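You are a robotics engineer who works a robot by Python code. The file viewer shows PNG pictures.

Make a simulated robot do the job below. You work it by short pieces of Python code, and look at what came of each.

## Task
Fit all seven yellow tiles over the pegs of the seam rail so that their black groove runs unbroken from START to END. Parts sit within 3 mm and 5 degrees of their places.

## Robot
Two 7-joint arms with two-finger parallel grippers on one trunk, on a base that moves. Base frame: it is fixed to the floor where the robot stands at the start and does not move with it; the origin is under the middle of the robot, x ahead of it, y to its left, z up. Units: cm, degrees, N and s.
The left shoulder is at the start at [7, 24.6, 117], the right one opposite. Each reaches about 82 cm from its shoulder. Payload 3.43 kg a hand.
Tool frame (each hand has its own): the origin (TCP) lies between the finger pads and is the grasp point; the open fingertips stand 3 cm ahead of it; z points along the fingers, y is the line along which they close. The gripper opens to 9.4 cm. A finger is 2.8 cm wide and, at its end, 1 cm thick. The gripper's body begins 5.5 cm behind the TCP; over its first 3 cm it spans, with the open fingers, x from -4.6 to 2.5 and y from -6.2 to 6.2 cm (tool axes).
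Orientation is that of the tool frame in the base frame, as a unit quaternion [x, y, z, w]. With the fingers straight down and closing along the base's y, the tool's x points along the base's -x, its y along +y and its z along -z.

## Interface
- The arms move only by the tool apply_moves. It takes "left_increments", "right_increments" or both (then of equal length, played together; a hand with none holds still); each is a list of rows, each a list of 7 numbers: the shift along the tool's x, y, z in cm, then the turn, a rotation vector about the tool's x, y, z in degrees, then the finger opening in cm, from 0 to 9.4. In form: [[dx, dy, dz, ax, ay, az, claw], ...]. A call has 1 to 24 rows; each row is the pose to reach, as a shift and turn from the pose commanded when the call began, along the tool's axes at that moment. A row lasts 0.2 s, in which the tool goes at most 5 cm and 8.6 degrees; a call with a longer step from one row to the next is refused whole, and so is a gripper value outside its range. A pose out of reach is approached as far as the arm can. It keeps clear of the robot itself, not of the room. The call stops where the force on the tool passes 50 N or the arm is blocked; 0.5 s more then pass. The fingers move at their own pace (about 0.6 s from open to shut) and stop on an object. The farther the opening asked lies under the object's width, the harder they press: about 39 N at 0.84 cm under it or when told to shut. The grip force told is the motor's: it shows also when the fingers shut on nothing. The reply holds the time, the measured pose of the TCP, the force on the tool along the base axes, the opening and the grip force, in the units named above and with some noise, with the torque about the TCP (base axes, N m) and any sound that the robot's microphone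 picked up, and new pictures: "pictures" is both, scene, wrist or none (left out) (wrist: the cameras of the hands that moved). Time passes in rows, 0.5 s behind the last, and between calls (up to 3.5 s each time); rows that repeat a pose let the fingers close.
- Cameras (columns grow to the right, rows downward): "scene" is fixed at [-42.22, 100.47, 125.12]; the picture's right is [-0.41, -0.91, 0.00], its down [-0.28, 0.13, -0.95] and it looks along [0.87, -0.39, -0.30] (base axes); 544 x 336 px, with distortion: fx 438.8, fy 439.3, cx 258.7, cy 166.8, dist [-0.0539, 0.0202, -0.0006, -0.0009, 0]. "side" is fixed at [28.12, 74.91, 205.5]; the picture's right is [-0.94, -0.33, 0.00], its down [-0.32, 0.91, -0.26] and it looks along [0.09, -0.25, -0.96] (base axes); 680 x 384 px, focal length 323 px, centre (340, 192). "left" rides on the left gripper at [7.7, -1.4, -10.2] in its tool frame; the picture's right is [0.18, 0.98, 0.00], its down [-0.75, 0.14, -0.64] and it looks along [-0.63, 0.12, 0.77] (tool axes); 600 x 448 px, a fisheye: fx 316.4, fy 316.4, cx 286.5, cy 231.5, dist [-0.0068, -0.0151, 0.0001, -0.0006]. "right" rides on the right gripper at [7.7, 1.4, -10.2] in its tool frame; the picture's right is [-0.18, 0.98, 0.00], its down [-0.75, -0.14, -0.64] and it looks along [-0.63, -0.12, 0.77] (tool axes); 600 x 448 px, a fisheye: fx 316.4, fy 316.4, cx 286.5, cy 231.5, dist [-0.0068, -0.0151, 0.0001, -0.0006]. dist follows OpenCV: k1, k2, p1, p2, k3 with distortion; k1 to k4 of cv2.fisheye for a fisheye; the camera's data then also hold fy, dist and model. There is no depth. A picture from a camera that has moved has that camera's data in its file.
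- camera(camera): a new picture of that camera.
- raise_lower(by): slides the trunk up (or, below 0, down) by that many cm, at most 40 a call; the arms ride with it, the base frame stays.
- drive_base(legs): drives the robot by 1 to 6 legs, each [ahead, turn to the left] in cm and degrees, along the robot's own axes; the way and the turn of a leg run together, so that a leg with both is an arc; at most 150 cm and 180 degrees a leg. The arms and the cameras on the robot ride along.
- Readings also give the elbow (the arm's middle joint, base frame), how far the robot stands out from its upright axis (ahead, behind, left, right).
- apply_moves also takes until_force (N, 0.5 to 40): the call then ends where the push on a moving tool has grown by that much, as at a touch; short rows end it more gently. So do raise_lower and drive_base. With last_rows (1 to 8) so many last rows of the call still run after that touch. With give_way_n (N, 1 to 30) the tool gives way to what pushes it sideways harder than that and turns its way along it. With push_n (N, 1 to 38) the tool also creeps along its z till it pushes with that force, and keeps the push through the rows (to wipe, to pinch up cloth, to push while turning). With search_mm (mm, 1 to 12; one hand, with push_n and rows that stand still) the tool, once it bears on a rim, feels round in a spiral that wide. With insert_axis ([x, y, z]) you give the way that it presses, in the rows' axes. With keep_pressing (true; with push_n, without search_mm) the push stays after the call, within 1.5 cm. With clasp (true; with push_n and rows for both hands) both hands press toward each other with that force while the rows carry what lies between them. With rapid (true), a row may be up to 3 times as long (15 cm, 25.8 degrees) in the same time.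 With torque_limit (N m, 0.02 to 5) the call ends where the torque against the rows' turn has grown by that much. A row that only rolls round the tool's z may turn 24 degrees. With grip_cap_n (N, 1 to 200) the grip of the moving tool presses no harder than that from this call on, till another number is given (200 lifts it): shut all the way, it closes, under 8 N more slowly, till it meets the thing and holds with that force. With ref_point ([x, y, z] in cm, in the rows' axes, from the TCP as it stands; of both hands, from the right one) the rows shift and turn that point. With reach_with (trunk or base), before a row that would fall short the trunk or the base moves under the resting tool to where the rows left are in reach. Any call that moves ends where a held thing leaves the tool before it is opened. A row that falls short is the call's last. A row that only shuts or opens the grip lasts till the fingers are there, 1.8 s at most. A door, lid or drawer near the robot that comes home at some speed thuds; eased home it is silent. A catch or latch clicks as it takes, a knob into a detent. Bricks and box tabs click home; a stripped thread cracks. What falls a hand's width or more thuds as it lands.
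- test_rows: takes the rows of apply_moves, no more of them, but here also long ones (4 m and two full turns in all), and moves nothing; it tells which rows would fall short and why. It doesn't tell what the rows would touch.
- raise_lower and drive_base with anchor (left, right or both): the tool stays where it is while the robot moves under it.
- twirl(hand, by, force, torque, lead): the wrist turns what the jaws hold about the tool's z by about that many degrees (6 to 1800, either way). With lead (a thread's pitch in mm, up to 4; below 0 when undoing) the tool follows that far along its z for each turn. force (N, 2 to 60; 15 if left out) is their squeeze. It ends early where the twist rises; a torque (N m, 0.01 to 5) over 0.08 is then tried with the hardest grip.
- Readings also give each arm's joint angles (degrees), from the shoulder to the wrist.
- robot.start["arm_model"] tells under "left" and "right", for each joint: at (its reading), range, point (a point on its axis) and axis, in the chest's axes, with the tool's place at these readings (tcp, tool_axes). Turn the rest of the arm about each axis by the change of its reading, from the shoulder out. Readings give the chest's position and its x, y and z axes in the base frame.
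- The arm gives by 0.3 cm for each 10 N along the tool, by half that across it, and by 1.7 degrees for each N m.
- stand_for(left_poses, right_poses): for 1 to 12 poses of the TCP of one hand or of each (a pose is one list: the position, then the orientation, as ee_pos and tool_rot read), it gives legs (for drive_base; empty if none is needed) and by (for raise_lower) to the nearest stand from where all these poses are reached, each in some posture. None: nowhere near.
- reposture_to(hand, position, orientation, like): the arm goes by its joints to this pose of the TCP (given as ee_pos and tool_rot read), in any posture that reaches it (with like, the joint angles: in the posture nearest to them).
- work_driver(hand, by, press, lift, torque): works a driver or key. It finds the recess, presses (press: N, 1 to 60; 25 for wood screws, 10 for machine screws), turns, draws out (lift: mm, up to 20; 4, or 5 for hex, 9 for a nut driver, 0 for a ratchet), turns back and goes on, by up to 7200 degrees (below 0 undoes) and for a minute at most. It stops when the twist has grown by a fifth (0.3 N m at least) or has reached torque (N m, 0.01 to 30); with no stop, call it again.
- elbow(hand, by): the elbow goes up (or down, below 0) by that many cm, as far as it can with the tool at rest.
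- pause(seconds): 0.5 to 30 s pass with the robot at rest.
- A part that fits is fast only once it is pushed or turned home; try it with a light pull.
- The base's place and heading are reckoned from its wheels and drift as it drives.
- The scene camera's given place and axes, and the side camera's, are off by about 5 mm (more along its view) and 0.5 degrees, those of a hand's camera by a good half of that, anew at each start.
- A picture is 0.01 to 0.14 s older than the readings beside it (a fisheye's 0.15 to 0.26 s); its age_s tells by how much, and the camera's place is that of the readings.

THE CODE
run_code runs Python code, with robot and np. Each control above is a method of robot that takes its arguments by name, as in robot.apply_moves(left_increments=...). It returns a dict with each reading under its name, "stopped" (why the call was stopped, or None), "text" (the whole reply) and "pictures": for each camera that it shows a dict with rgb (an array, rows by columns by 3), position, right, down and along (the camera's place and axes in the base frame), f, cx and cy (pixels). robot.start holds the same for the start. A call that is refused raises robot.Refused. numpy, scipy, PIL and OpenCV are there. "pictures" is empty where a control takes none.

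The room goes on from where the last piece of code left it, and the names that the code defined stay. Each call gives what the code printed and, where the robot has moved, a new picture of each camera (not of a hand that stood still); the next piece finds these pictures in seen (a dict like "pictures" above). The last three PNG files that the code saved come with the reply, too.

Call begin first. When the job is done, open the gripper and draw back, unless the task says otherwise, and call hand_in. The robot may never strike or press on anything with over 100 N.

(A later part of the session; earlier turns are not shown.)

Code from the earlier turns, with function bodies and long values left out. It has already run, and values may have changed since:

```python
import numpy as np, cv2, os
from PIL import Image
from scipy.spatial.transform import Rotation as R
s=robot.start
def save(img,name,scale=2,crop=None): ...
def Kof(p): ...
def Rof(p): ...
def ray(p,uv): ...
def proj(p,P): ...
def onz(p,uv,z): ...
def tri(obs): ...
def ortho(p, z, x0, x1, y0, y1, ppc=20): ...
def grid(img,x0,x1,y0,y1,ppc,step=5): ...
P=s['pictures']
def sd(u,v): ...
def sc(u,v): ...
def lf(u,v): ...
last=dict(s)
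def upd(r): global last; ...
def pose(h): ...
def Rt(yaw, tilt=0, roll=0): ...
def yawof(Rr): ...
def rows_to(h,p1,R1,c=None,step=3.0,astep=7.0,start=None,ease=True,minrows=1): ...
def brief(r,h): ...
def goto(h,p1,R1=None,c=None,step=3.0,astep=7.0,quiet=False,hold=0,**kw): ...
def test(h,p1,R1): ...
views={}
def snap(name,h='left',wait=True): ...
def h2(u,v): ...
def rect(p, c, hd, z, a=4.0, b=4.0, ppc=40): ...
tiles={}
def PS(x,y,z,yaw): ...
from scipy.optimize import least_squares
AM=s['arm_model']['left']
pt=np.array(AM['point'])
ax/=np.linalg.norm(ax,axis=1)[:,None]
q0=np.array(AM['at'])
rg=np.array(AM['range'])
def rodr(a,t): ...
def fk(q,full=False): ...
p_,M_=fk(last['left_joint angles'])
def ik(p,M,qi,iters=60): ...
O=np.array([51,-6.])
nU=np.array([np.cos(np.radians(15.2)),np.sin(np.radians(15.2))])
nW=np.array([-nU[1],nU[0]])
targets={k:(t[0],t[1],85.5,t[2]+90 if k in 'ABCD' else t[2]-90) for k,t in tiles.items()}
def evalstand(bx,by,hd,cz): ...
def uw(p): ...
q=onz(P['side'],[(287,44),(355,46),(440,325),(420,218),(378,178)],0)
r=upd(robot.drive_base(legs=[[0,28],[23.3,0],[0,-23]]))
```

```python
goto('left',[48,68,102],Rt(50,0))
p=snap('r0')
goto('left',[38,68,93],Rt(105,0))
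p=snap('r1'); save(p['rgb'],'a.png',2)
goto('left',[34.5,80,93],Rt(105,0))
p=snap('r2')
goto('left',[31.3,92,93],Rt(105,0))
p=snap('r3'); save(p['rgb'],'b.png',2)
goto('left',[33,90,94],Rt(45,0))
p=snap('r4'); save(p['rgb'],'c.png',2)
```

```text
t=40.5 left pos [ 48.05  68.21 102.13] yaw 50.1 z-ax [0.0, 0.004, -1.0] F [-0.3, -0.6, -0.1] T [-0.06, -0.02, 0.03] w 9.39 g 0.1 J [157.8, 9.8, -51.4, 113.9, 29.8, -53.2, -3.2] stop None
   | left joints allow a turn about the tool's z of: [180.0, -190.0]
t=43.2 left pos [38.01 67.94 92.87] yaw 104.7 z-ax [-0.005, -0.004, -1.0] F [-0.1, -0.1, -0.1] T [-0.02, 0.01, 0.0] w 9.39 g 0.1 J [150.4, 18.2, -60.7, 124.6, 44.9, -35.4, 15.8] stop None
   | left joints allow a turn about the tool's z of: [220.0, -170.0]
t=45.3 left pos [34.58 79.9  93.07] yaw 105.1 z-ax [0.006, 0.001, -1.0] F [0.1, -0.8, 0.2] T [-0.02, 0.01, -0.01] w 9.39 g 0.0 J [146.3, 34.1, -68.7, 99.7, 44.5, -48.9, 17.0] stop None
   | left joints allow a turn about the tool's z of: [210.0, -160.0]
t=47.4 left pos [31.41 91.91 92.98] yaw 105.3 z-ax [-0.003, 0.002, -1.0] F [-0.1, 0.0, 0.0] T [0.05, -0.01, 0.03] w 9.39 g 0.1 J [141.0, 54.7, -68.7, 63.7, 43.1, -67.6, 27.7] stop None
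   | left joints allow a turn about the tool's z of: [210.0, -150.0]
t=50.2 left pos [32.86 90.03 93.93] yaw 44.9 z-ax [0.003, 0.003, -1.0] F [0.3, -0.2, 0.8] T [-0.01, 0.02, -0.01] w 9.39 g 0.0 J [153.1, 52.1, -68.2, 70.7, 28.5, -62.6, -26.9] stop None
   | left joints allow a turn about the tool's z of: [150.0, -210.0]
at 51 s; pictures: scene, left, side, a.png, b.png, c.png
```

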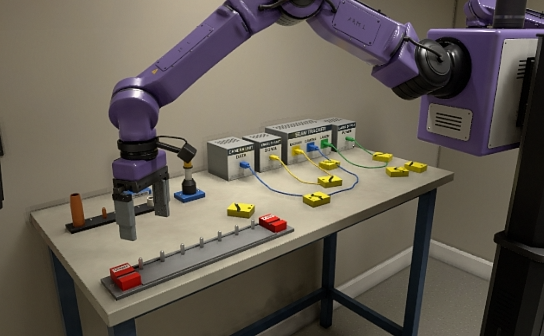

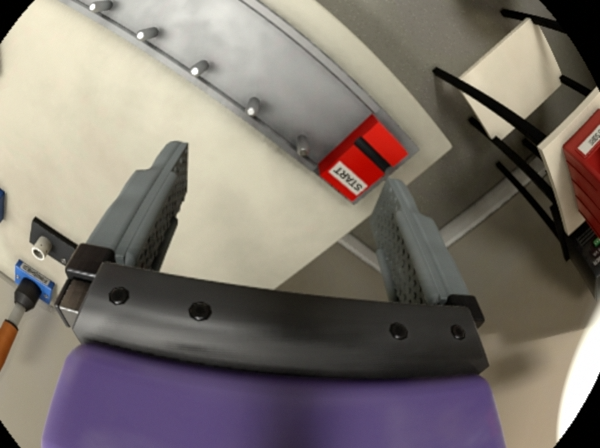

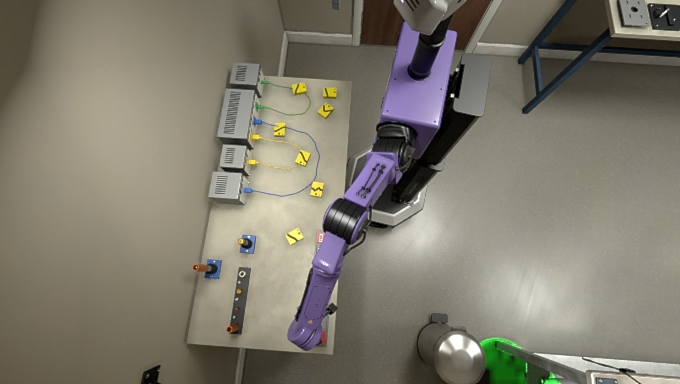

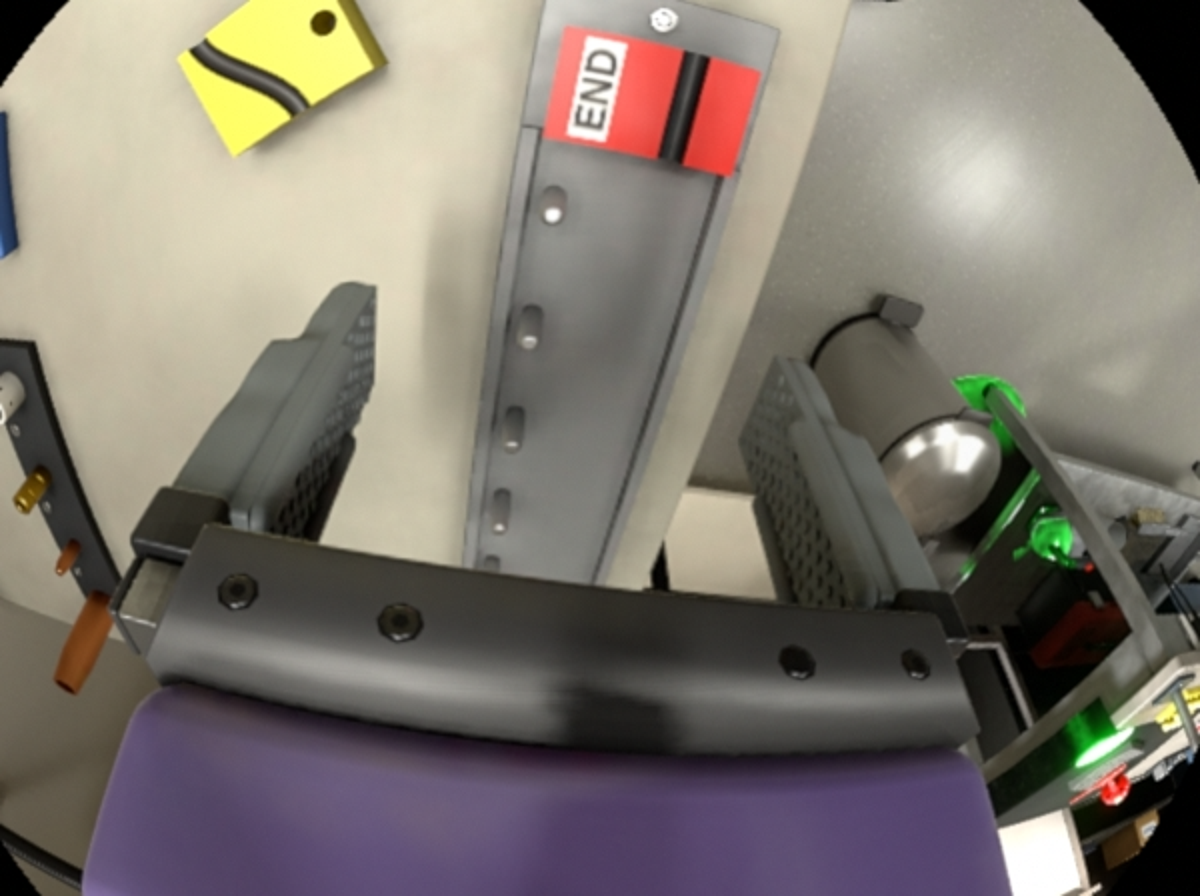

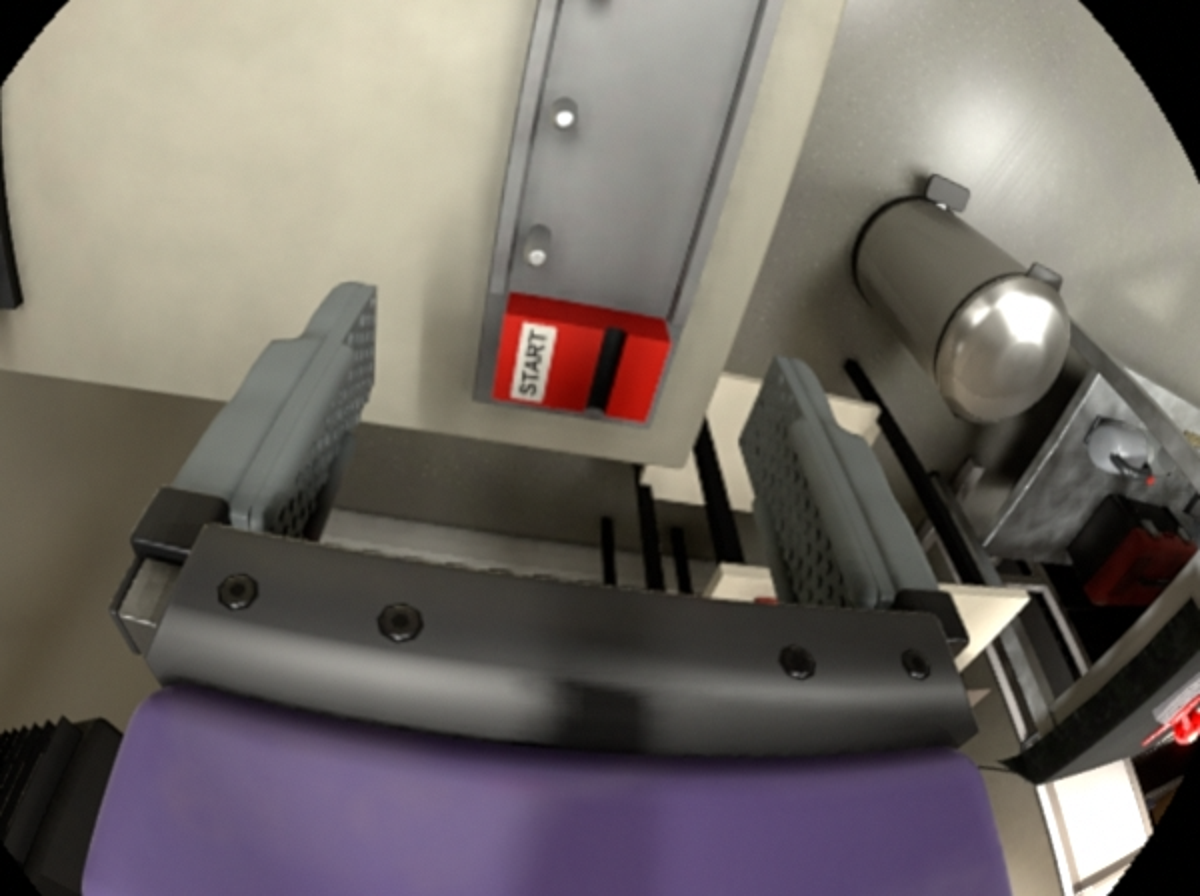

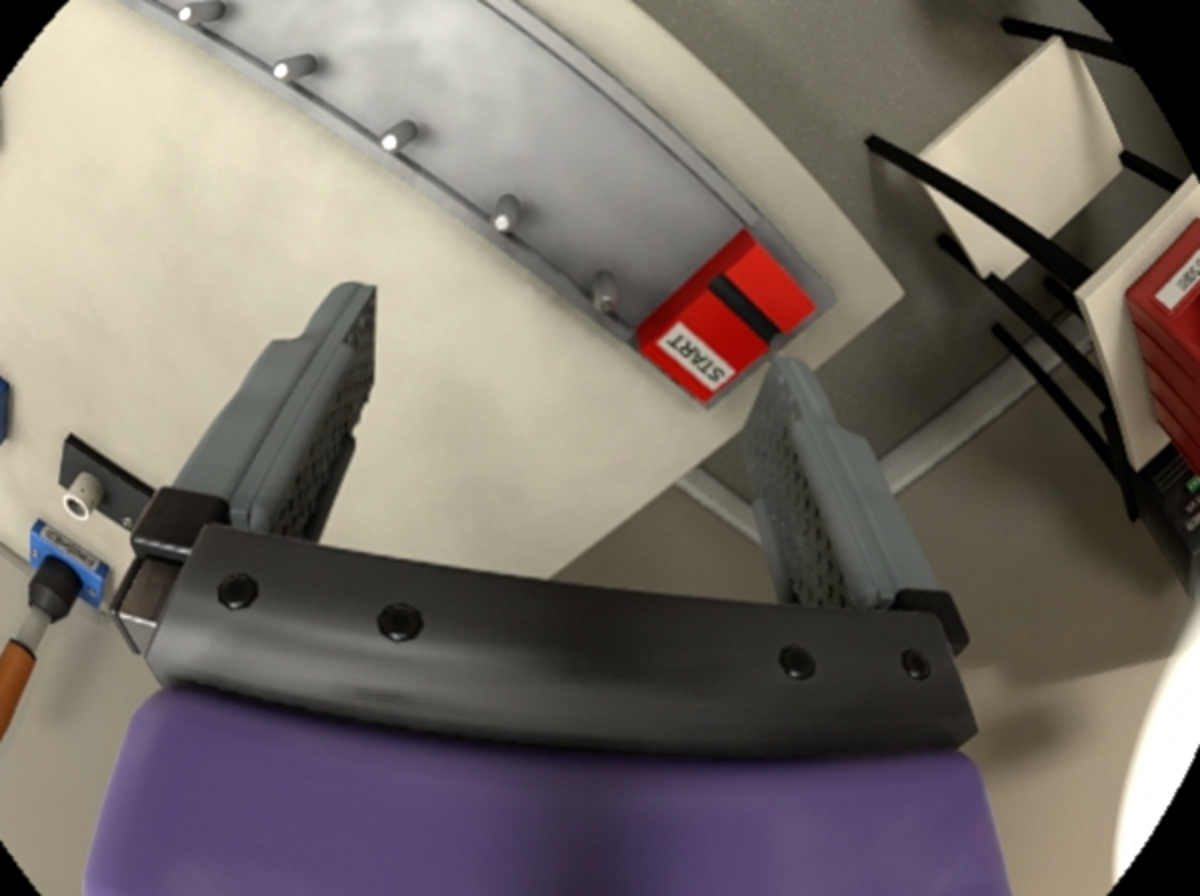

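```python
goto('left',[33,90,94],Rt(-15,0))
p=snap('r5')
goto('left',[31.3,90,93],Rt(-75,0))
p=snap('r6'); save(p['rgb'],'a.png',2)
goto('left',[36,74,93],Rt(-70,0))
p=snap('r7'); save(p['rgb'],'b.png',2)
goto('left',[42,70,95],Rt(15,0))
p=snap('r8'); save(p['rgb'],'c.png',2)
```

```text
t=53.0 left pos [32.91 90.13 94.07] yaw -15.2 z-ax [-0.003, -0.006, -1.0] F [-0.3, 0.8, 0.1] T [0.0, 0.05, 0.01] w 9.39 g 0.0 J [154.5, 52.5, -67.8, 70.1, 26.2, -63.3, -85.1] stop None
   | left joints allow a turn about the tool's z of: [90.0, -270.0]
t=55.9 left pos [31.36 89.95 93.02] yaw -75.1 z-ax [0.002, -0.007, -1.0] F [-0.2, 0.1, 0.0] T [0.01, 0.0, 0.02] w 9.39 g 0.0 J [158.8, 54.4, -70.0, 70.9, 22.6, -61.4, -145.8] stop None
   | left joints allow a turn about the tool's z of: [30.0, -330.0]
t=58.2 left pos [35.91 73.85 92.82] yaw -70.3 z-ax [-0.003, 0.007, -1.0] F [0.1, 0.8, -0.5] T [-0.03, 0.0, -0.01] w 9.39 g 0.1 J [159.9, 30.5, -65.4, 113.7, 21.5, -36.0, -145.5] stop None
   | left joints allow a turn about the tool's z of: [40.0, -340.0]
t=61.8 left pos [42.04 70.24 95.19] yaw 15.4 z-ax [-0.002, -0.002, -1.0] F [1.0, 0.4, 0.0] T [-0.01, 0.03, -0.02] w 9.39 g 0.1 J [142.0, 12.9, -59.8, 116.8, 55.1, -47.3, -69.3] stop None
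   | left joints allow a turn about the tool's z of: [140.0, -250.0]
at 62 s; pictures: scene, left, side, a.png, b.png, c.png
```

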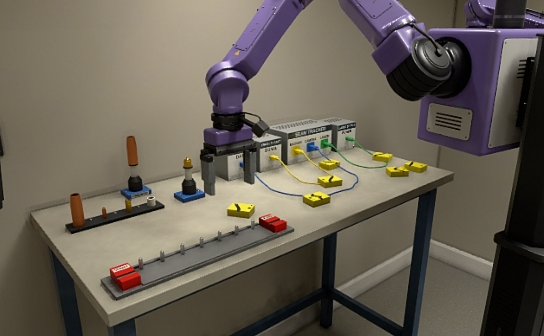

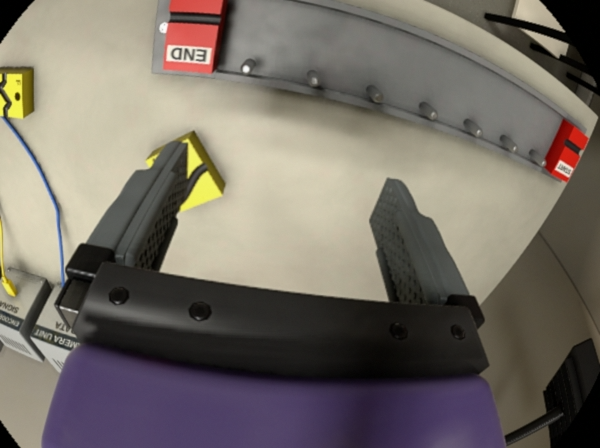

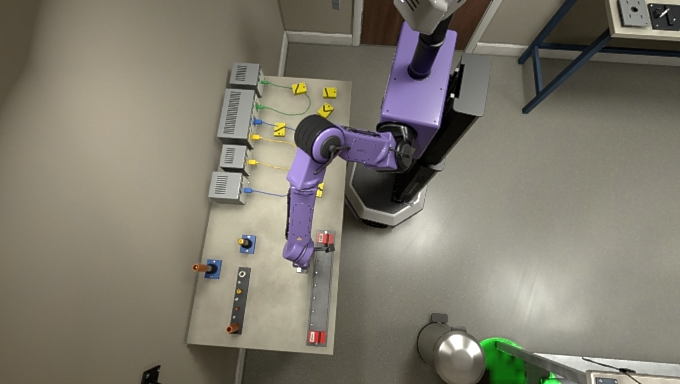

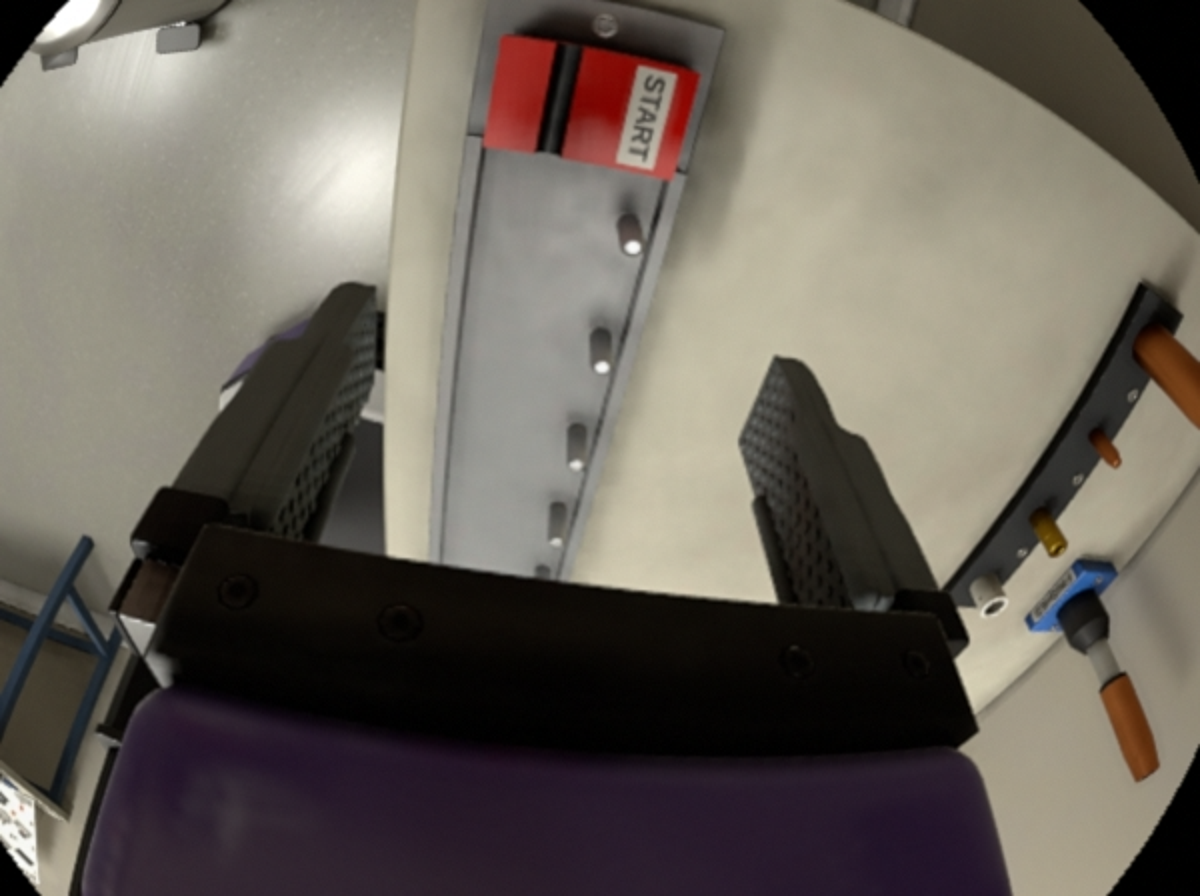

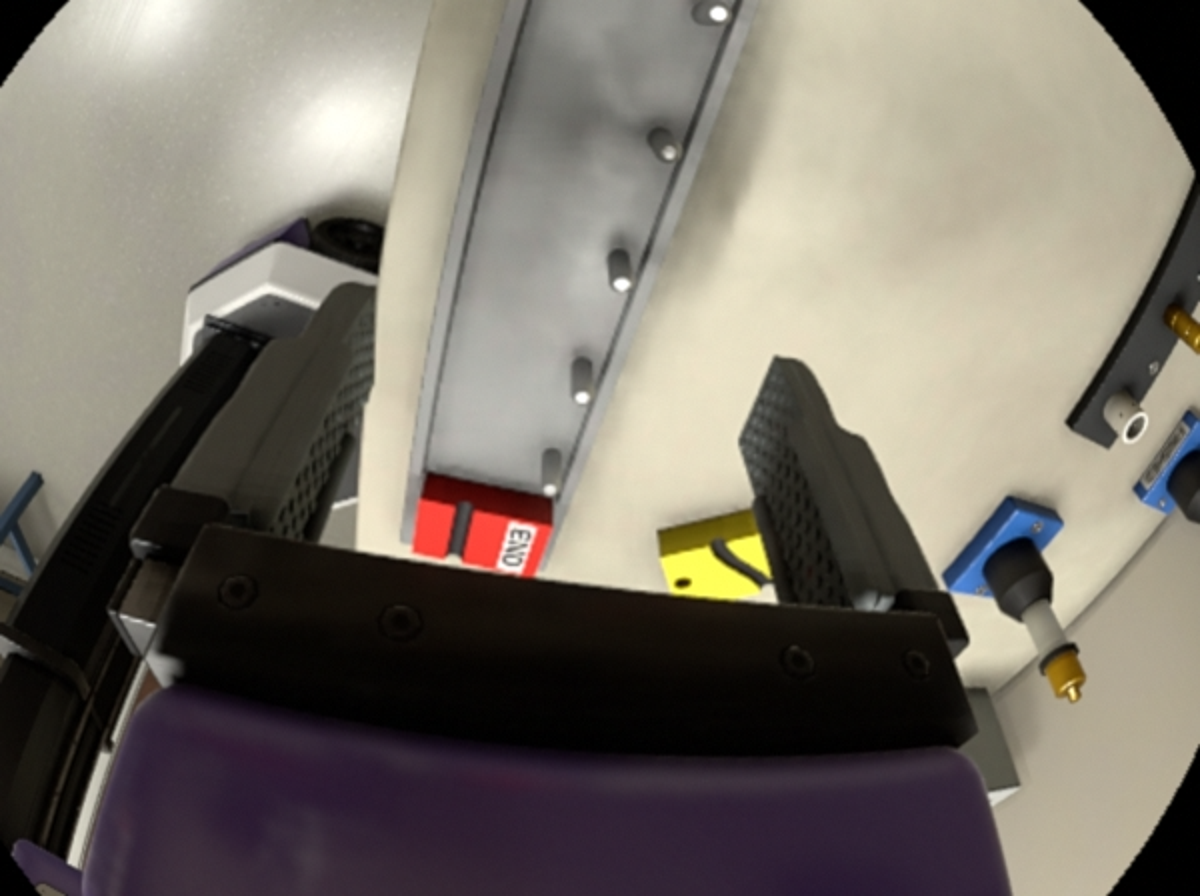

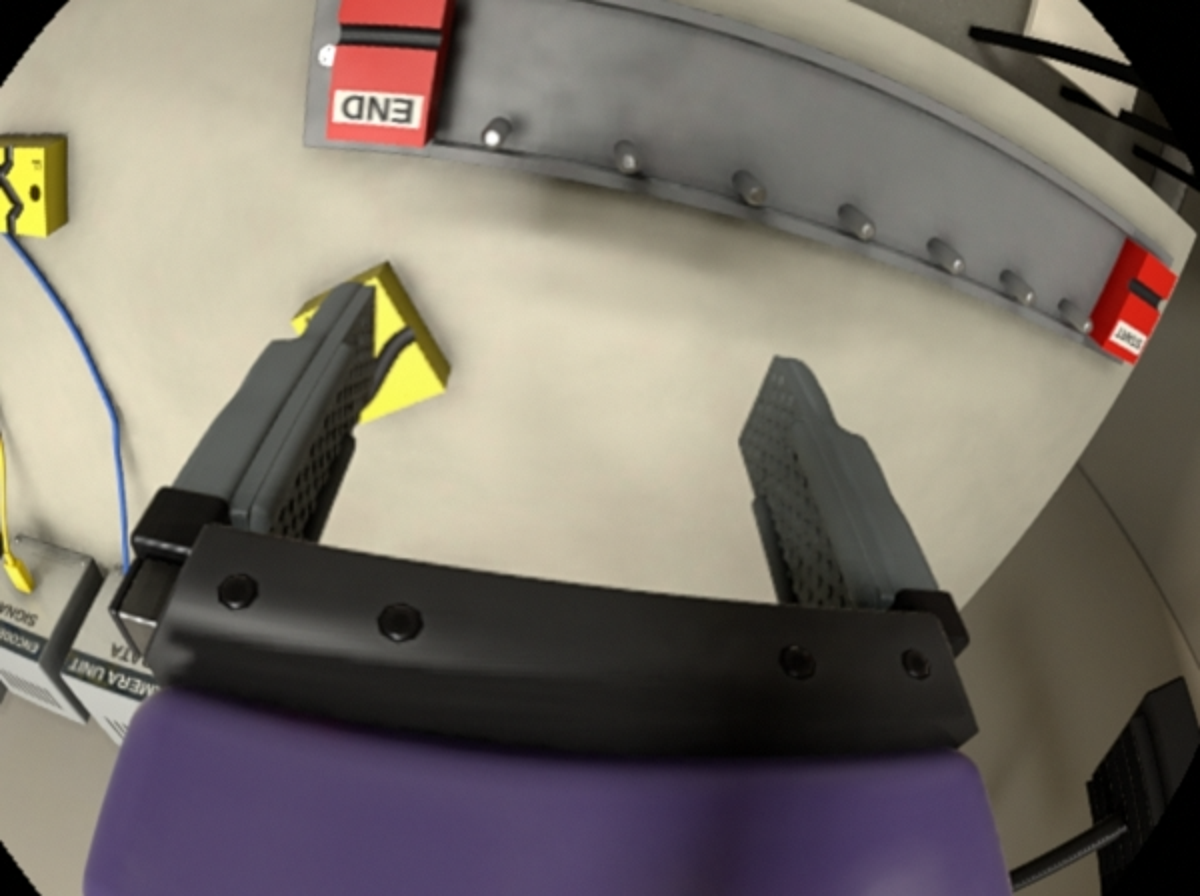

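```python
def orthon(M):
    U,_,Vt=np.linalg.svd(M); return U@Vt
mt=[];mr=[]
for k,p in views.items():
    tp,tr=p['tcp']; mt.append(tr.inv().apply(p['position']-tp)); mr.append((tr.inv()*R.from_matrix(orthon(Rof(p)))).as_quat())
MT=np.mean(mt,0); MR=R.from_quat(mr).mean(); print(MT,np.std(mt,0),np.round(MR.as_matrix(),4), np.degrees((R.from_quat(mr)*MR.inv()).magnitude()).round(2))
def toolpose(p):
    Rc=R.from_matrix(orthon(Rof(p))); Rr=Rc*MR.inv(); return p['position']-Rr.apply(MT),Rr
CAL=np.zeros(9)
def cam(p,cal=None,dv=None):
    cal=CAL if cal is None else cal
    tp,Rr=toolpose(p)
    if dv is not None:
        tp=tp+dv[:3]; Rr=R.from_rotvec(dv[3:6],degrees=True)*Rr
    M=(Rr*R.from_rotvec(cal[3:6],degrees=True)*MR).as_matrix()
    q=dict(p); q['position']=tp+Rr.apply(MT+cal[:3]); q['right'],q['down'],q['along']=M.T
    q['f']=p['f']+cal[6];q['fy']=p['fy']+cal[6];q['cx']=p['cx']+cal[7];q['cy']=p['cy']+cal[8]
    return q
obs={'r1':{'p7':(552,213),'p6':(528,341),'p5':(512,444),'p4':(499,526),'Efo':(565,27),'Eno':(759,70),'Eni':(730,176),'Efi':(543,139)},
'r3':{'p2':(564,118),'p1':(536,256),'Sfi':(504,312),'Sni':(670,340),'Sno':(645,421),'Sfo':(493,400)},
'r4':{'p5':(186,14),'p4':(281,71),'p3':(389,142),'p2':(502,220),'Sfi':(641,349),'Sni':(756,243),'Sno':(816,307),'Sfo':(705,402)},
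'r6':{'p1':(632,246),'p2':(601,366),'p3':(576,463),'p4':(556,540),'Sno':(501,38),'Sfo':(698,74),'Sfi':(671,180),'Sni':(483,147)},
'r7':{'p3':(718,12),'p4':(669,151),'p5':(622,283),'p6':(582,396),'p7':(549,489),'Eni':(422,496),'Efi':(552,526),'Eno':(413,551)},
'r8':{'p7':(492,138),'p6':(628,165),'p5':(757,198),'p4':(868,232),'p3':(957,267),'p2':(1027,299),'p1':(1087,328),'Efo':(326,138),'Efi':(425,146)}}
# rail frame: origin in the middle, a = toward the pegs (heading), b = toward START
def railpts(g):
    x,y,hd,pitch,pa,zp,zb,L,bi,bo=g[:10]
    D={f'p{i}':(pa,(4-i)*pitch,zp) for i in range(1,8)}
    for n,sg in(('S',1),('E',-1)):
        for f,sa in(('f',1),('n',-1)):
            for o,b in(('i',bi),('o',bo)): D[n+f+o]=(sa*L/2,sg*b,zb)
    Rz=R.from_euler('z',hd,degrees=True)
    return {k:Rz.apply(v)+[x,y,0] for k,v in D.items()}
vs=list(obs)
def res(x,sv=0.05,sr=0.1,si=0.01):
    g=x[:10];cal=x[10:19];dv=x[19:].reshape(-1,6);D=railpts(g);o=[]
    for i,v in enumerate(vs):
        c=cam(views[v],cal,dv[i]); uv=proj(c,[D[k] for k in obs[v]]); o+=list(((uv-np.array([h2(*u) for u in obs[v].values()]))/0.5).ravel())
    return np.r_[o,cal[:3]/0.3,cal[3:6]/0.4,cal[6:]/si,(dv[:,:3]/sv).ravel(),(dv[:,3:]/sr).ravel()]
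x0=np.r_[34,79,15.2,4.5,2.1,84.3,84.3,5.7,15.8,19.2,np.zeros(9+6*len(vs))]
for sv,sr,si in((0.05,0.1,0.01),(0.05,0.1,3),(0.5,1,0.01)):
    f=least_squares(res,x0,args=(sv,sr,si)); n=2*sum(len(o) for o in obs.values())
    print('rms px',np.sqrt(np.mean(f.fun[:n]**2))*.5,'\n g',f.x[:10],'\n cal',f.x[10:19]);print(f.x[19:].reshape(-1,6))
```

```text
[  7.78  -1.49 -10.13] [0.11 0.13 0.08] [[ 0.18 -0.75 -0.63]
 [ 0.98  0.14  0.12]
 [-0.   -0.64  0.77]] [0.05 0.15 0.07 0.19 0.28 0.19 0.18 0.11 0.24 0.08 0.09 0.22 0.08 0.13 0.19 0.14 0.08 0.08 0.16]
rms px 0.4413438480970093 
 g [33.9  78.31 15.22  4.41  2.12 84.98 84.74  5.51 15.42 18.83] 
 cal [ 0.15  0.08 -0.02  0.32 -0.46 -0.54 -0.    0.    0.  ]
[[-0.06 -0.    0.05  0.03  0.04 -0.01]
 [ 0.05 -0.04 -0.04 -0.06 -0.   -0.01]
 [ 0.02  0.04  0.04 -0.   -0.01 -0.1 ]
 [-0.06  0.02  0.03 -0.01  0.03  0.01]
 [ 0.03 -0.01  0.01 -0.02  0.02  0.03]
 [ 0.02 -0.   -0.08  0.   -0.04  0.12]]
rms px 0.44032287448585933 
 g [33.9  78.31 15.22  4.41  2.12 85.03 84.79  5.51 15.42 18.83] 
 cal [ 0.12  0.09 -0.02  0.3  -0.44 -0.55 -0.79  0.23 -0.21]
[[-0.06 -0.01  0.05  0.02  0.04 -0.01]
 [ 0.05 -0.04 -0.04 -0.06 -0.   -0.01]
 [ 0.02  0.04  0.04  0.   -0.01 -0.1 ]
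 [-0.06  0.02  0.03 -0.    0.03  0.01]
 [ 0.03 -0.01  0.01 -0.02  0.01  0.03]
 [ 0.02  0.   -0.08 -0.01 -0.04  0.11]]
rms px 0.36343942075994257 
 g [33.85 78.29 14.8   4.38  2.1  85.05 84.78  5.48 15.33 18.7 ] 
 cal [ 0.01  0.05 -0.    0.07 -0.07 -0.07  0.    0.   -0.  ]
[[-0.19 -0.06  0.05  0.65  0.32  0.05]
 [ 0.19  0.03 -0.02 -1.05  0.66  0.05]
 [ 0.    0.08  0.03 -0.47 -0.45 -0.26]
 [-0.   -0.01  0.05 -0.43 -0.09  0.07]
 [ 0.1   0.    0.08 -0.3   1.06  0.15]
 [-0.1  -0.04 -0.19  0.23 -0.2   0.33]]
at 62 s; pictures: none, as the robot has not moved
```

```python
for k,p in views.items():
    tp,tr=p['tcp']; t2,r2=toolpose(p)
    print(k,tp,round(yawof(tr)),'tool',tr.inv().apply(p['position']-tp),'base diff',t2-tp,'rot',(r2*tr.inv()).as_rotvec(degrees=True))
toolpose_cam=toolpose
def toolpose_tcp(p): return p['tcp']
for nm,tpf in (('cam',toolpose_cam),('tcp',toolpose_tcp)):
    toolpose=tpf
    f=least_squares(res,x0,args=(0.01,0.02,0.01)); print(nm,'rms px',np.sqrt(np.mean(f.fun[:n]**2))*.5,'\n g',f.x[:10],'\n cal',f.x[10:19])
toolpose=toolpose_cam
```

```text
B1 [45.01 42.84 97.  ] 0 tool [  7.85  -1.61 -10.04] base diff [-0.08 -0.13 -0.1 ] rot [-0.05  0.01  0.  ]
C1 [53.99 33.06 97.12] 0 tool [  7.78  -1.49 -10.18] base diff [0.01 0.03 0.06] rot [ 0.08 -0.08  0.11]
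D1 [64.12 23.98 97.98] 0 tool [  7.73  -1.49 -10.12] base diff [ 0.03  0.   -0.02] rot [0.02 0.07 0.02]
E2 [65.77 21.9  94.1 ] 10 tool [  7.8   -1.58 -10.16] base diff [-0.02 -0.08  0.03] rot [-0.04  0.04  0.18]
CC1 [59.84 12.18 96.76] -35 tool [  7.87  -1.53 -10.14] base diff [-0.09 -0.03  0.04] rot [-0.21 -0.15 -0.12]
BD1 [54.17  9.16 96.25] -35 tool [ 7.79 -1.63 -9.94] base diff [-0.08 -0.13 -0.17] rot [-0.01 -0.13 -0.14]
BD2 [56.16  5.83 97.99] -10 tool [  7.77  -1.61 -10.05] base diff [-0.02 -0.12 -0.08] rot [ 0.14  0.04 -0.12]
G2 [50.03 30.01 98.05] 20 tool [ 7.78 -1.63 -9.98] base diff [ 0.04 -0.12 -0.14] rot [ 0.04 -0.04  0.1 ]
A1 [46.65 58.19 96.9 ] 45 tool [  7.88  -1.58 -10.15] base diff [-0.04 -0.16 -0.02] rot [-0.19  0.1   0.1 ]
R1 [38.18 65.85 96.77] 45 tool [  8.02  -1.36 -10.25] base diff [-0.25 -0.07  0.13] rot [ 0.05 -0.06 -0.01]
r0 [ 48.05  68.21 102.13] 50 tool [  7.88  -1.41 -10.23] base diff [-0.11 -0.04  0.1 ] rot [-0.04 -0.06 -0.04]
r1 [37.99 67.93 92.84] -255 tool [  7.75  -1.37 -10.15] base diff [-0.07 -0.01 -0.  ] rot [-0.   -0.22 -0.03]
r2 [34.61 79.93 93.08] -255 tool [  7.67  -1.27 -10.12] base diff [-0.23  0.05 -0.01] rot [ 0.02 -0.08  0.  ]
r3 [31.39 91.91 92.97] -255 tool [  7.65  -1.18 -10.14] base diff [-0.33  0.05  0.01] rot [-0.01  0.06 -0.11]
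r4 [32.86 90.02 93.93] 45 tool [  7.87  -1.42 -10.15] base diff [-0.15 -0.04 -0.01] rot [-0.11  0.15  0.02]
r5 [32.91 90.12 94.07] -15 tool [  7.53  -1.58 -10.27] base diff [ 0.23 -0.14  0.15] rot [ 0.07 -0.11 -0.05]
r6 [31.36 89.94 93.02] -75 tool [  7.58  -1.44 -10.09] base diff [ 0.09 -0.18 -0.04] rot [-0.04  0.06 -0.01]
r7 [35.91 73.83 92.83] -70 tool [  7.75  -1.62 -10.11] base diff [-0.1  -0.07 -0.01] rot [-0.02 -0.07  0.03]
r8 [42.04 70.24 95.2 ] 15 tool [  7.79  -1.47 -10.24] base diff [-0.04  0.04  0.09] rot [0.08 0.12 0.06]
cam rms px 0.596420017772153 
 g [33.91 78.31 15.29  4.41  2.11 85.21 84.98  5.5  15.43 18.83] 
 cal [ 0.19  0.1  -0.22  0.42 -0.63 -0.61 -0.    0.   -0.  ]
tcp rms px 0.5472123347703434 
 g [33.98 78.38 14.99  4.41  2.14 84.7  84.43  5.54 15.45 18.87] 
 cal [ 0.08  0.17  0.19  0.31 -0.36 -0.34 -0.    0.    0.  ]
at 62 s; pictures: none, as the robot has not moved
```

```python
save(views['r6']['rgb'],'a.png',6,(210,0,380,200))
save(views['r7']['rgb'],'b.png',6,(190,110,400,300))
save(views['B1']['rgb'],'c.png',8,(250,105,360,190))
```

```text
at 62 s; pictures: a.png, b.png, c.png
```

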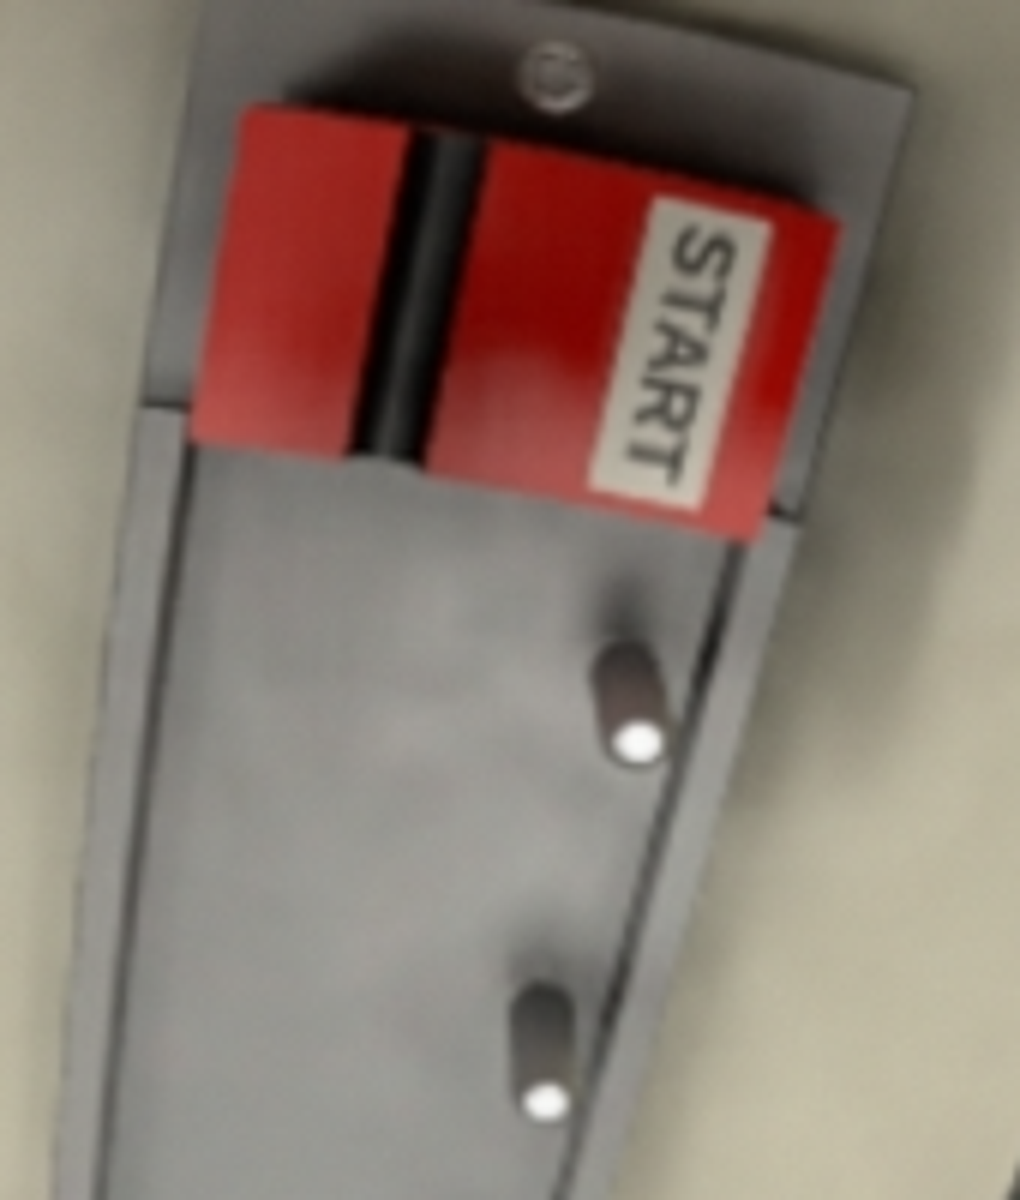

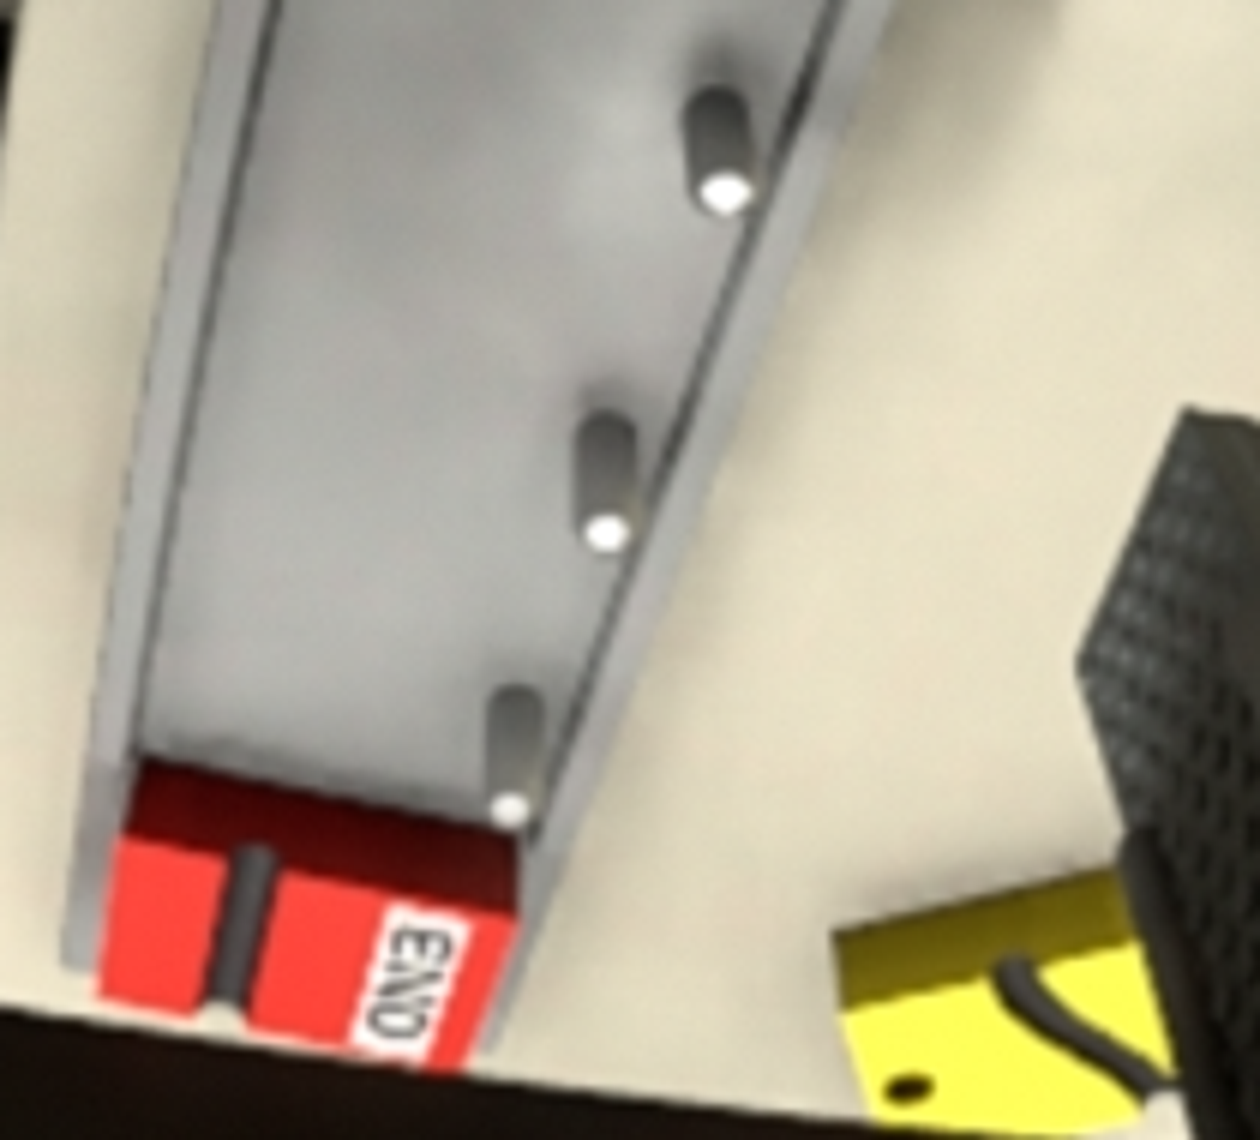

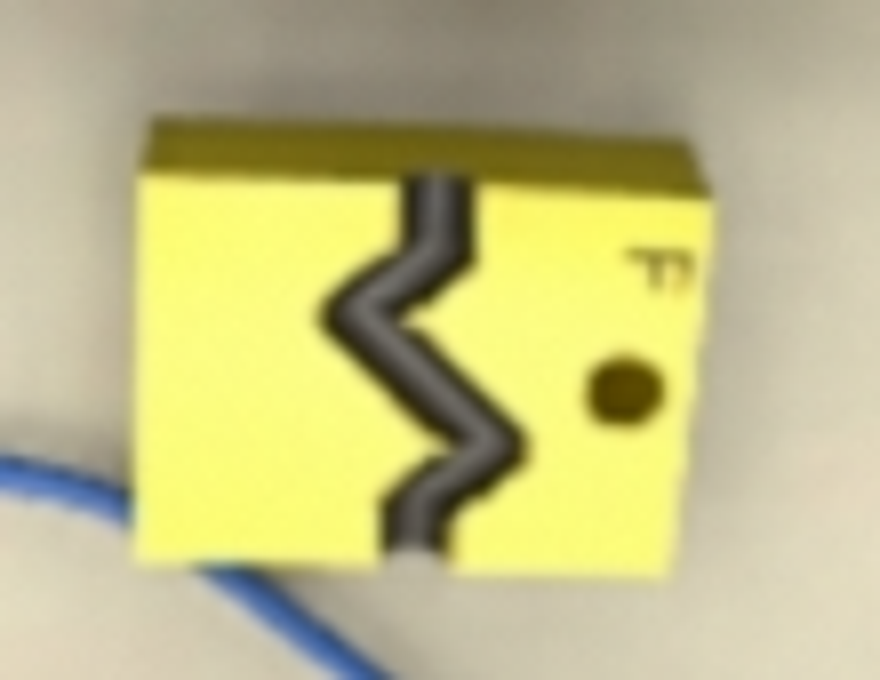

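```python
from scipy.ndimage import map_coordinates, gaussian_filter1d
def Rz(d): return R.from_euler('z',d,degrees=True)
LEV={'A':(0,2),'B':(3,3),'C':(2,0),'D':(0,1),'E':(1,3),'F':(2,2),'G':(3,0)}
def seg(a,b,n,m=0.08):
    t=np.linspace(m,1-m,n)[:,None]; a=np.array(a,float);b=np.array(b,float)
    return a+(b-a)*t, np.tile((b-a)/np.linalg.norm(b-a),(n,1))
def box_edges(L,W,H,lev=None,nn=12):
    # origin at the middle of the top; returns points, tangents, the normals of the two faces, kind
    o=[]
    def add(a,b,n,f1,f2,kind,excl=None):
        p,t=seg(a,b,n); ok=np.ones(n,bool)
        if excl is not None: ok=np.abs(np.linspace(-2.75,2.75,n)*0.84-excl)>0.62
        o.append((p,t,np.tile(f1,(n,1)),np.tile(f2,(n,1)),np.full(n,kind),ok))
    for sg,i in((1,0),(-1,1)):
        ex=None if lev is None else -1.85+0.97*lev[i]
        add((-L/2,sg*W/2,0),(L/2,sg*W/2,0),nn+4,(0,0,1),(0,sg,0),0,ex)
        add((sg*L/2,-W/2,0),(sg*L/2,W/2,0),nn,(0,0,1),(sg,0,0),0)
        add((-L/2,sg*W/2,-H),(L/2,sg*W/2,-H),nn,(0,0,-1),(0,sg,0),1)
        add((sg*L/2,-W/2,-H),(sg*L/2,W/2,-H),nn-2,(0,0,-1),(sg,0,0),1)
        for s2 in(1,-1): add((sg*L/2,s2*W/2,-H*.9),(sg*L/2,s2*W/2,-H*.1),3,(sg,0,0),(0,s2,0),2)
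    return [np.concatenate(x) for x in zip(*o)]
def circ(c,r,n,kind):
    a=np.arange(n)*2*np.pi/n; p=np.array(c)+r*np.c_[np.cos(a),np.sin(a),0*a]; t=np.c_[-np.sin(a),np.cos(a),0*a]
    z=np.tile((0,0,1.),(n,1)); return [p,t,z,z,np.full(n,kind),np.ones(n,bool)]
def cat(*ms): return [np.concatenate(x) for x in zip(*ms)]
def tile_model(d,k): # d = L,W,H,ha,hr
    return cat(box_edges(d[0],d[1],d[2],LEV[k]),circ((d[3],0,0),d[4],12,3))
def hits(Pw,o,box):
    c,Rr,half=box; Mi=Rr.as_matrix(); a=(o-c)@Mi; d=(Pw-o)@Mi
    with np.errstate(divide='ignore',invalid='ignore'):
        t1=(-half-a)/d;t2=(half-a)/d
    tn=np.minimum(t1,t2).max(1);tf=np.maximum(t1,t2).min(1); return (tn<tf)&(tn<1)&(tf>0)
def finger_boxes(p,w,pad=0.15):
    tp,Rr=toolpose(p); B=[]
    for sg in(1,-1):
        B.append((tp+Rr.apply([0,sg*(w/2+0.6),1.2]),Rr,np.array([1.4+pad,0.6+pad,1.9+pad])))
        B.append((tp+Rr.apply([0,sg*(w/2+1.1),-3.2]),Rr,np.array([1.5+pad,1.1+pad,2.9+pad])))
    return B
def inview(uv):
    u,v=uv.T; return (u>6)&(u<594)&(v>5)&(np.hypot(u-286.5,v-231.5)<315)&~((u>50)&(u<495)&(v>np.interp(u,[50,100,200,300,400,470,495],[245,256,273,287,296,300,300])))
def visible(c,Pw,N1,N2,occ):
    o=c['position']; v=o-Pw; v/=np.linalg.norm(v,axis=1)[:,None]
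    d1=(N1*v).sum(1);d2=(N2*v).sum(1); mx=np.maximum(d1,d2);mn=np.minimum(d1,d2)
    ok=(mx>0.2)&((mn<0.0)|(mn>0.2))&inview(proj(c,Pw))
    for b in occ: ok&=~hits(Pw,o,b)
    return ok
def find_edges(c,Pw,Tw,rad,ridge=None,thr=5):
    uv=proj(c,Pw); t=proj(c,Pw+0.02*Tw)-uv; t/=np.linalg.norm(t,axis=1)[:,None]; nrm=np.c_[-t[:,1],t[:,0]]
    ss=np.arange(-rad-2,rad+2.01,0.25); img=c['rgb'].astype(float); prof=0
    for dt in(-1,0,1):
        q=uv[:,None,:]+ss[None,:,None]*nrm[:,None,:]+dt*t[:,None,:]
        prof=prof+np.stack([map_coordinates(img[...,ch],[q[...,1],q[...,0]],order=1,mode='nearest') for ch in range(3)],-1)/3
    g=np.linalg.norm(gaussian_filter1d(prof,2.6,axis=1,order=1),axis=2)*4
    if ridge is not None and ridge.any():
        g[ridge]=np.maximum(gaussian_filter1d(prof[ridge].mean(2),3.5,axis=1,order=2)*16*3,0)
    gw=g*np.exp(-0.5*(ss/(rad*0.9))**2); pk=np.zeros_like(g,bool); pk[:,1:-1]=(g[:,1:-1]>=g[:,:-2])&(g[:,1:-1]>=g[:,2:]); pk&=np.abs(ss)<=rad
    i=np.clip(np.argmax(gw*pk,1),1,len(ss)-2); r_=np.arange(len(i)); y0,y1,y2=g[r_,i-1],g[r_,i],g[r_,i+1]
    off=ss[i]+0.25*np.clip(0.5*(y0-y2)/np.minimum(y0-2*y1+y2,-1e-9),-1,1)
    return uv+off[:,None]*nrm,nrm,(y1>thr)&pk[r_,i]
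def overlay(c,items,crop,scale,name=None):
    x0,y0,x1,y1=[int(q) for q in crop]; x0=max(x0,0);y0=max(y0,0)
    im=cv2.resize(c['rgb'][y0:y1,x0:x1],None,fx=scale,fy=scale,interpolation=cv2.INTER_CUBIC)
    for uv,col in items:
        for u,v in uv: cv2.circle(im,(int(((u+.5-x0)*scale-.5)*16),int(((v+.5-y0)*scale-.5)*16)),24,col,-1,cv2.LINE_AA,4)
    if name: Image.fromarray(im).save(name)
    return im
CAL=np.array([0.13,0.1,0.05,0.32,-0.42,-0.47,0,0,0])
# tile size from many views; each (tile, view) has its own x,y,yaw; the top's height is fixed by triangulation later
pairs=[('F','B1'),('F','C1'),('G','C1'),('G','D1'),('G','E2'),('E','E2'),('E','D1'),('B','BD1'),('B','CC1'),('D','BD1'),('C','E2'),('C','CC1'),('A','A1'),('G','G2'),('B','BD2'),('D','BD2')]
ZT=84.0
TD=np.array([5.52,4.28,1.7,2.1,0.39])
def fit_tile(c,k,x,z,d=None,rads=(7,4,2.5),occ=None,free_z=False):
    d=TD if d is None else d; m=tile_model(d,k); x=np.r_[x[:3],z].astype(float)
    occ=finger_boxes(c,9.4,0.3) if occ is None else occ
    for rad in rads:
        Rr=Rz(x[2]); Pw=Rr.apply(m[0])+[x[0],x[1],x[3]]
        ok=m[5]&visible(c,Pw,Rr.apply(m[2]),Rr.apply(m[3]),occ)
        uv,nr,good=find_edges(c,Pw[ok],Rr.apply(m[1][ok]),rad); idx=np.where(ok)[0][good];uv=uv[good];nr=nr[good]
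        fn=lambda y:np.r_[((proj(c,Rz(y[2]).apply(m[0][idx])+[y[0],y[1],y[3]])-uv)*nr).sum(1),(y[3]-z)*(0.1 if free_z else 300)]
        f=least_squares(fn,x,loss='cauchy',f_scale=max(0.4,rad/5)); x=f.x
    return x,idx,uv,nr,np.median(np.abs(f.fun))
data=[]
for k,v in pairs:
    c=cam(views[v]); x0_=list(tiles[k]); sh=(c['position'][:2]-x0_[:2])*(ZT-83.7)/(c['position'][2]-83.7); x0_[0]+=sh[0];x0_[1]+=sh[1]
    x,idx,uv,nr,e=fit_tile(c,k,x0_,ZT,free_z=True); print(k,v,x,len(idx),round(e,2)); data.append((k,c,x,idx,uv,nr))
def resT(y):
    d=np.r_[5.5,y[:4]];o=[]
    for i,(k,c,x,idx,uv,nr) in enumerate(data):
        q=y[4+4*i:8+4*i]; m=tile_model(d,k)[0]
        o.append(((proj(c,Rz(q[2]).apply(m[idx])+[q[0],q[1],q[3]])-uv)*nr).sum(1))
    return np.concatenate(o)
f=least_squares(resT,np.r_[TD[1:],np.concatenate([d[2] for d in data])],loss='cauchy',f_scale=0.4,max_nfev=20)
print('W,H,ha,hr (L=5.5)',np.round(f.x[:4],3).tolist(),np.median(np.abs(f.fun))); print(f.x[4:].reshape(-1,4))
```

```text
F B1 [47.7  44.45 99.24 84.26] 78 0.12
F C1 [47.81 44.5  99.36 84.21] 61 0.07
G C1 [57.65 34.23 88.32 84.31] 63 0.1
G D1 [57.91 33.98 88.13 84.13] 76 0.07
G E2 [57.85 33.86 88.11 84.13] 76 0.09
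E E2 [ 71.24  25.32 107.93  84.22] 78 0.09
E D1 [ 71.28  25.44 107.96  84.23] 78 0.12
B BD1 [  56.27   10.84 -109.29   84.04] 78 0.12
B CC1 [  56.34   10.9  -109.14   84.28] 36 0.07
D BD1 [  57.51    2.35 -161.76   84.04] 61 0.07
C E2 [  70.62    4.88 -147.38   84.3 ] 77 0.07
C CC1 [  70.49    4.81 -147.2    84.24] 91 0.07
A A1 [  49.41   64.37 -131.31   84.36] 61 0.1
G G2 [57.75 33.94 88.26 84.31] 74 0.08
B BD2 [  56.36   10.7  -109.37   84.2 ] 36 0.03
D BD2 [  57.57    2.25 -161.36   84.26] 47 0.07
W,H,ha,hr (L=5.5) [4.25, 1.701, 2.075, 0.389] 0.0822154288449583
[[  47.64   44.43   99.24   84.38]
 [  47.8    44.45   99.36   84.32]
 [  57.58   34.22   88.29   84.44]
 [  57.9    33.92   88.11   84.26]
 [  57.85   33.79   88.07   84.24]
 [  71.18   25.29  107.93   84.32]
 [  71.21   25.43  107.98   84.35]
 [  56.21   10.85 -109.3    84.16]
 [  56.33   10.91 -109.21   84.36]
 [  57.43    2.41 -161.77   84.18]
 [  70.56    4.95 -147.41   84.4 ]
 [  70.4     4.86 -147.21   84.35]
 [  49.38   64.33 -131.28   84.45]
 [  57.67   33.9    88.19   84.43]
 [  56.3    10.66 -109.37   84.37]
 [  57.53    2.26 -161.44   84.37]]
at 62 s; pictures: none, as the robot has not moved
```

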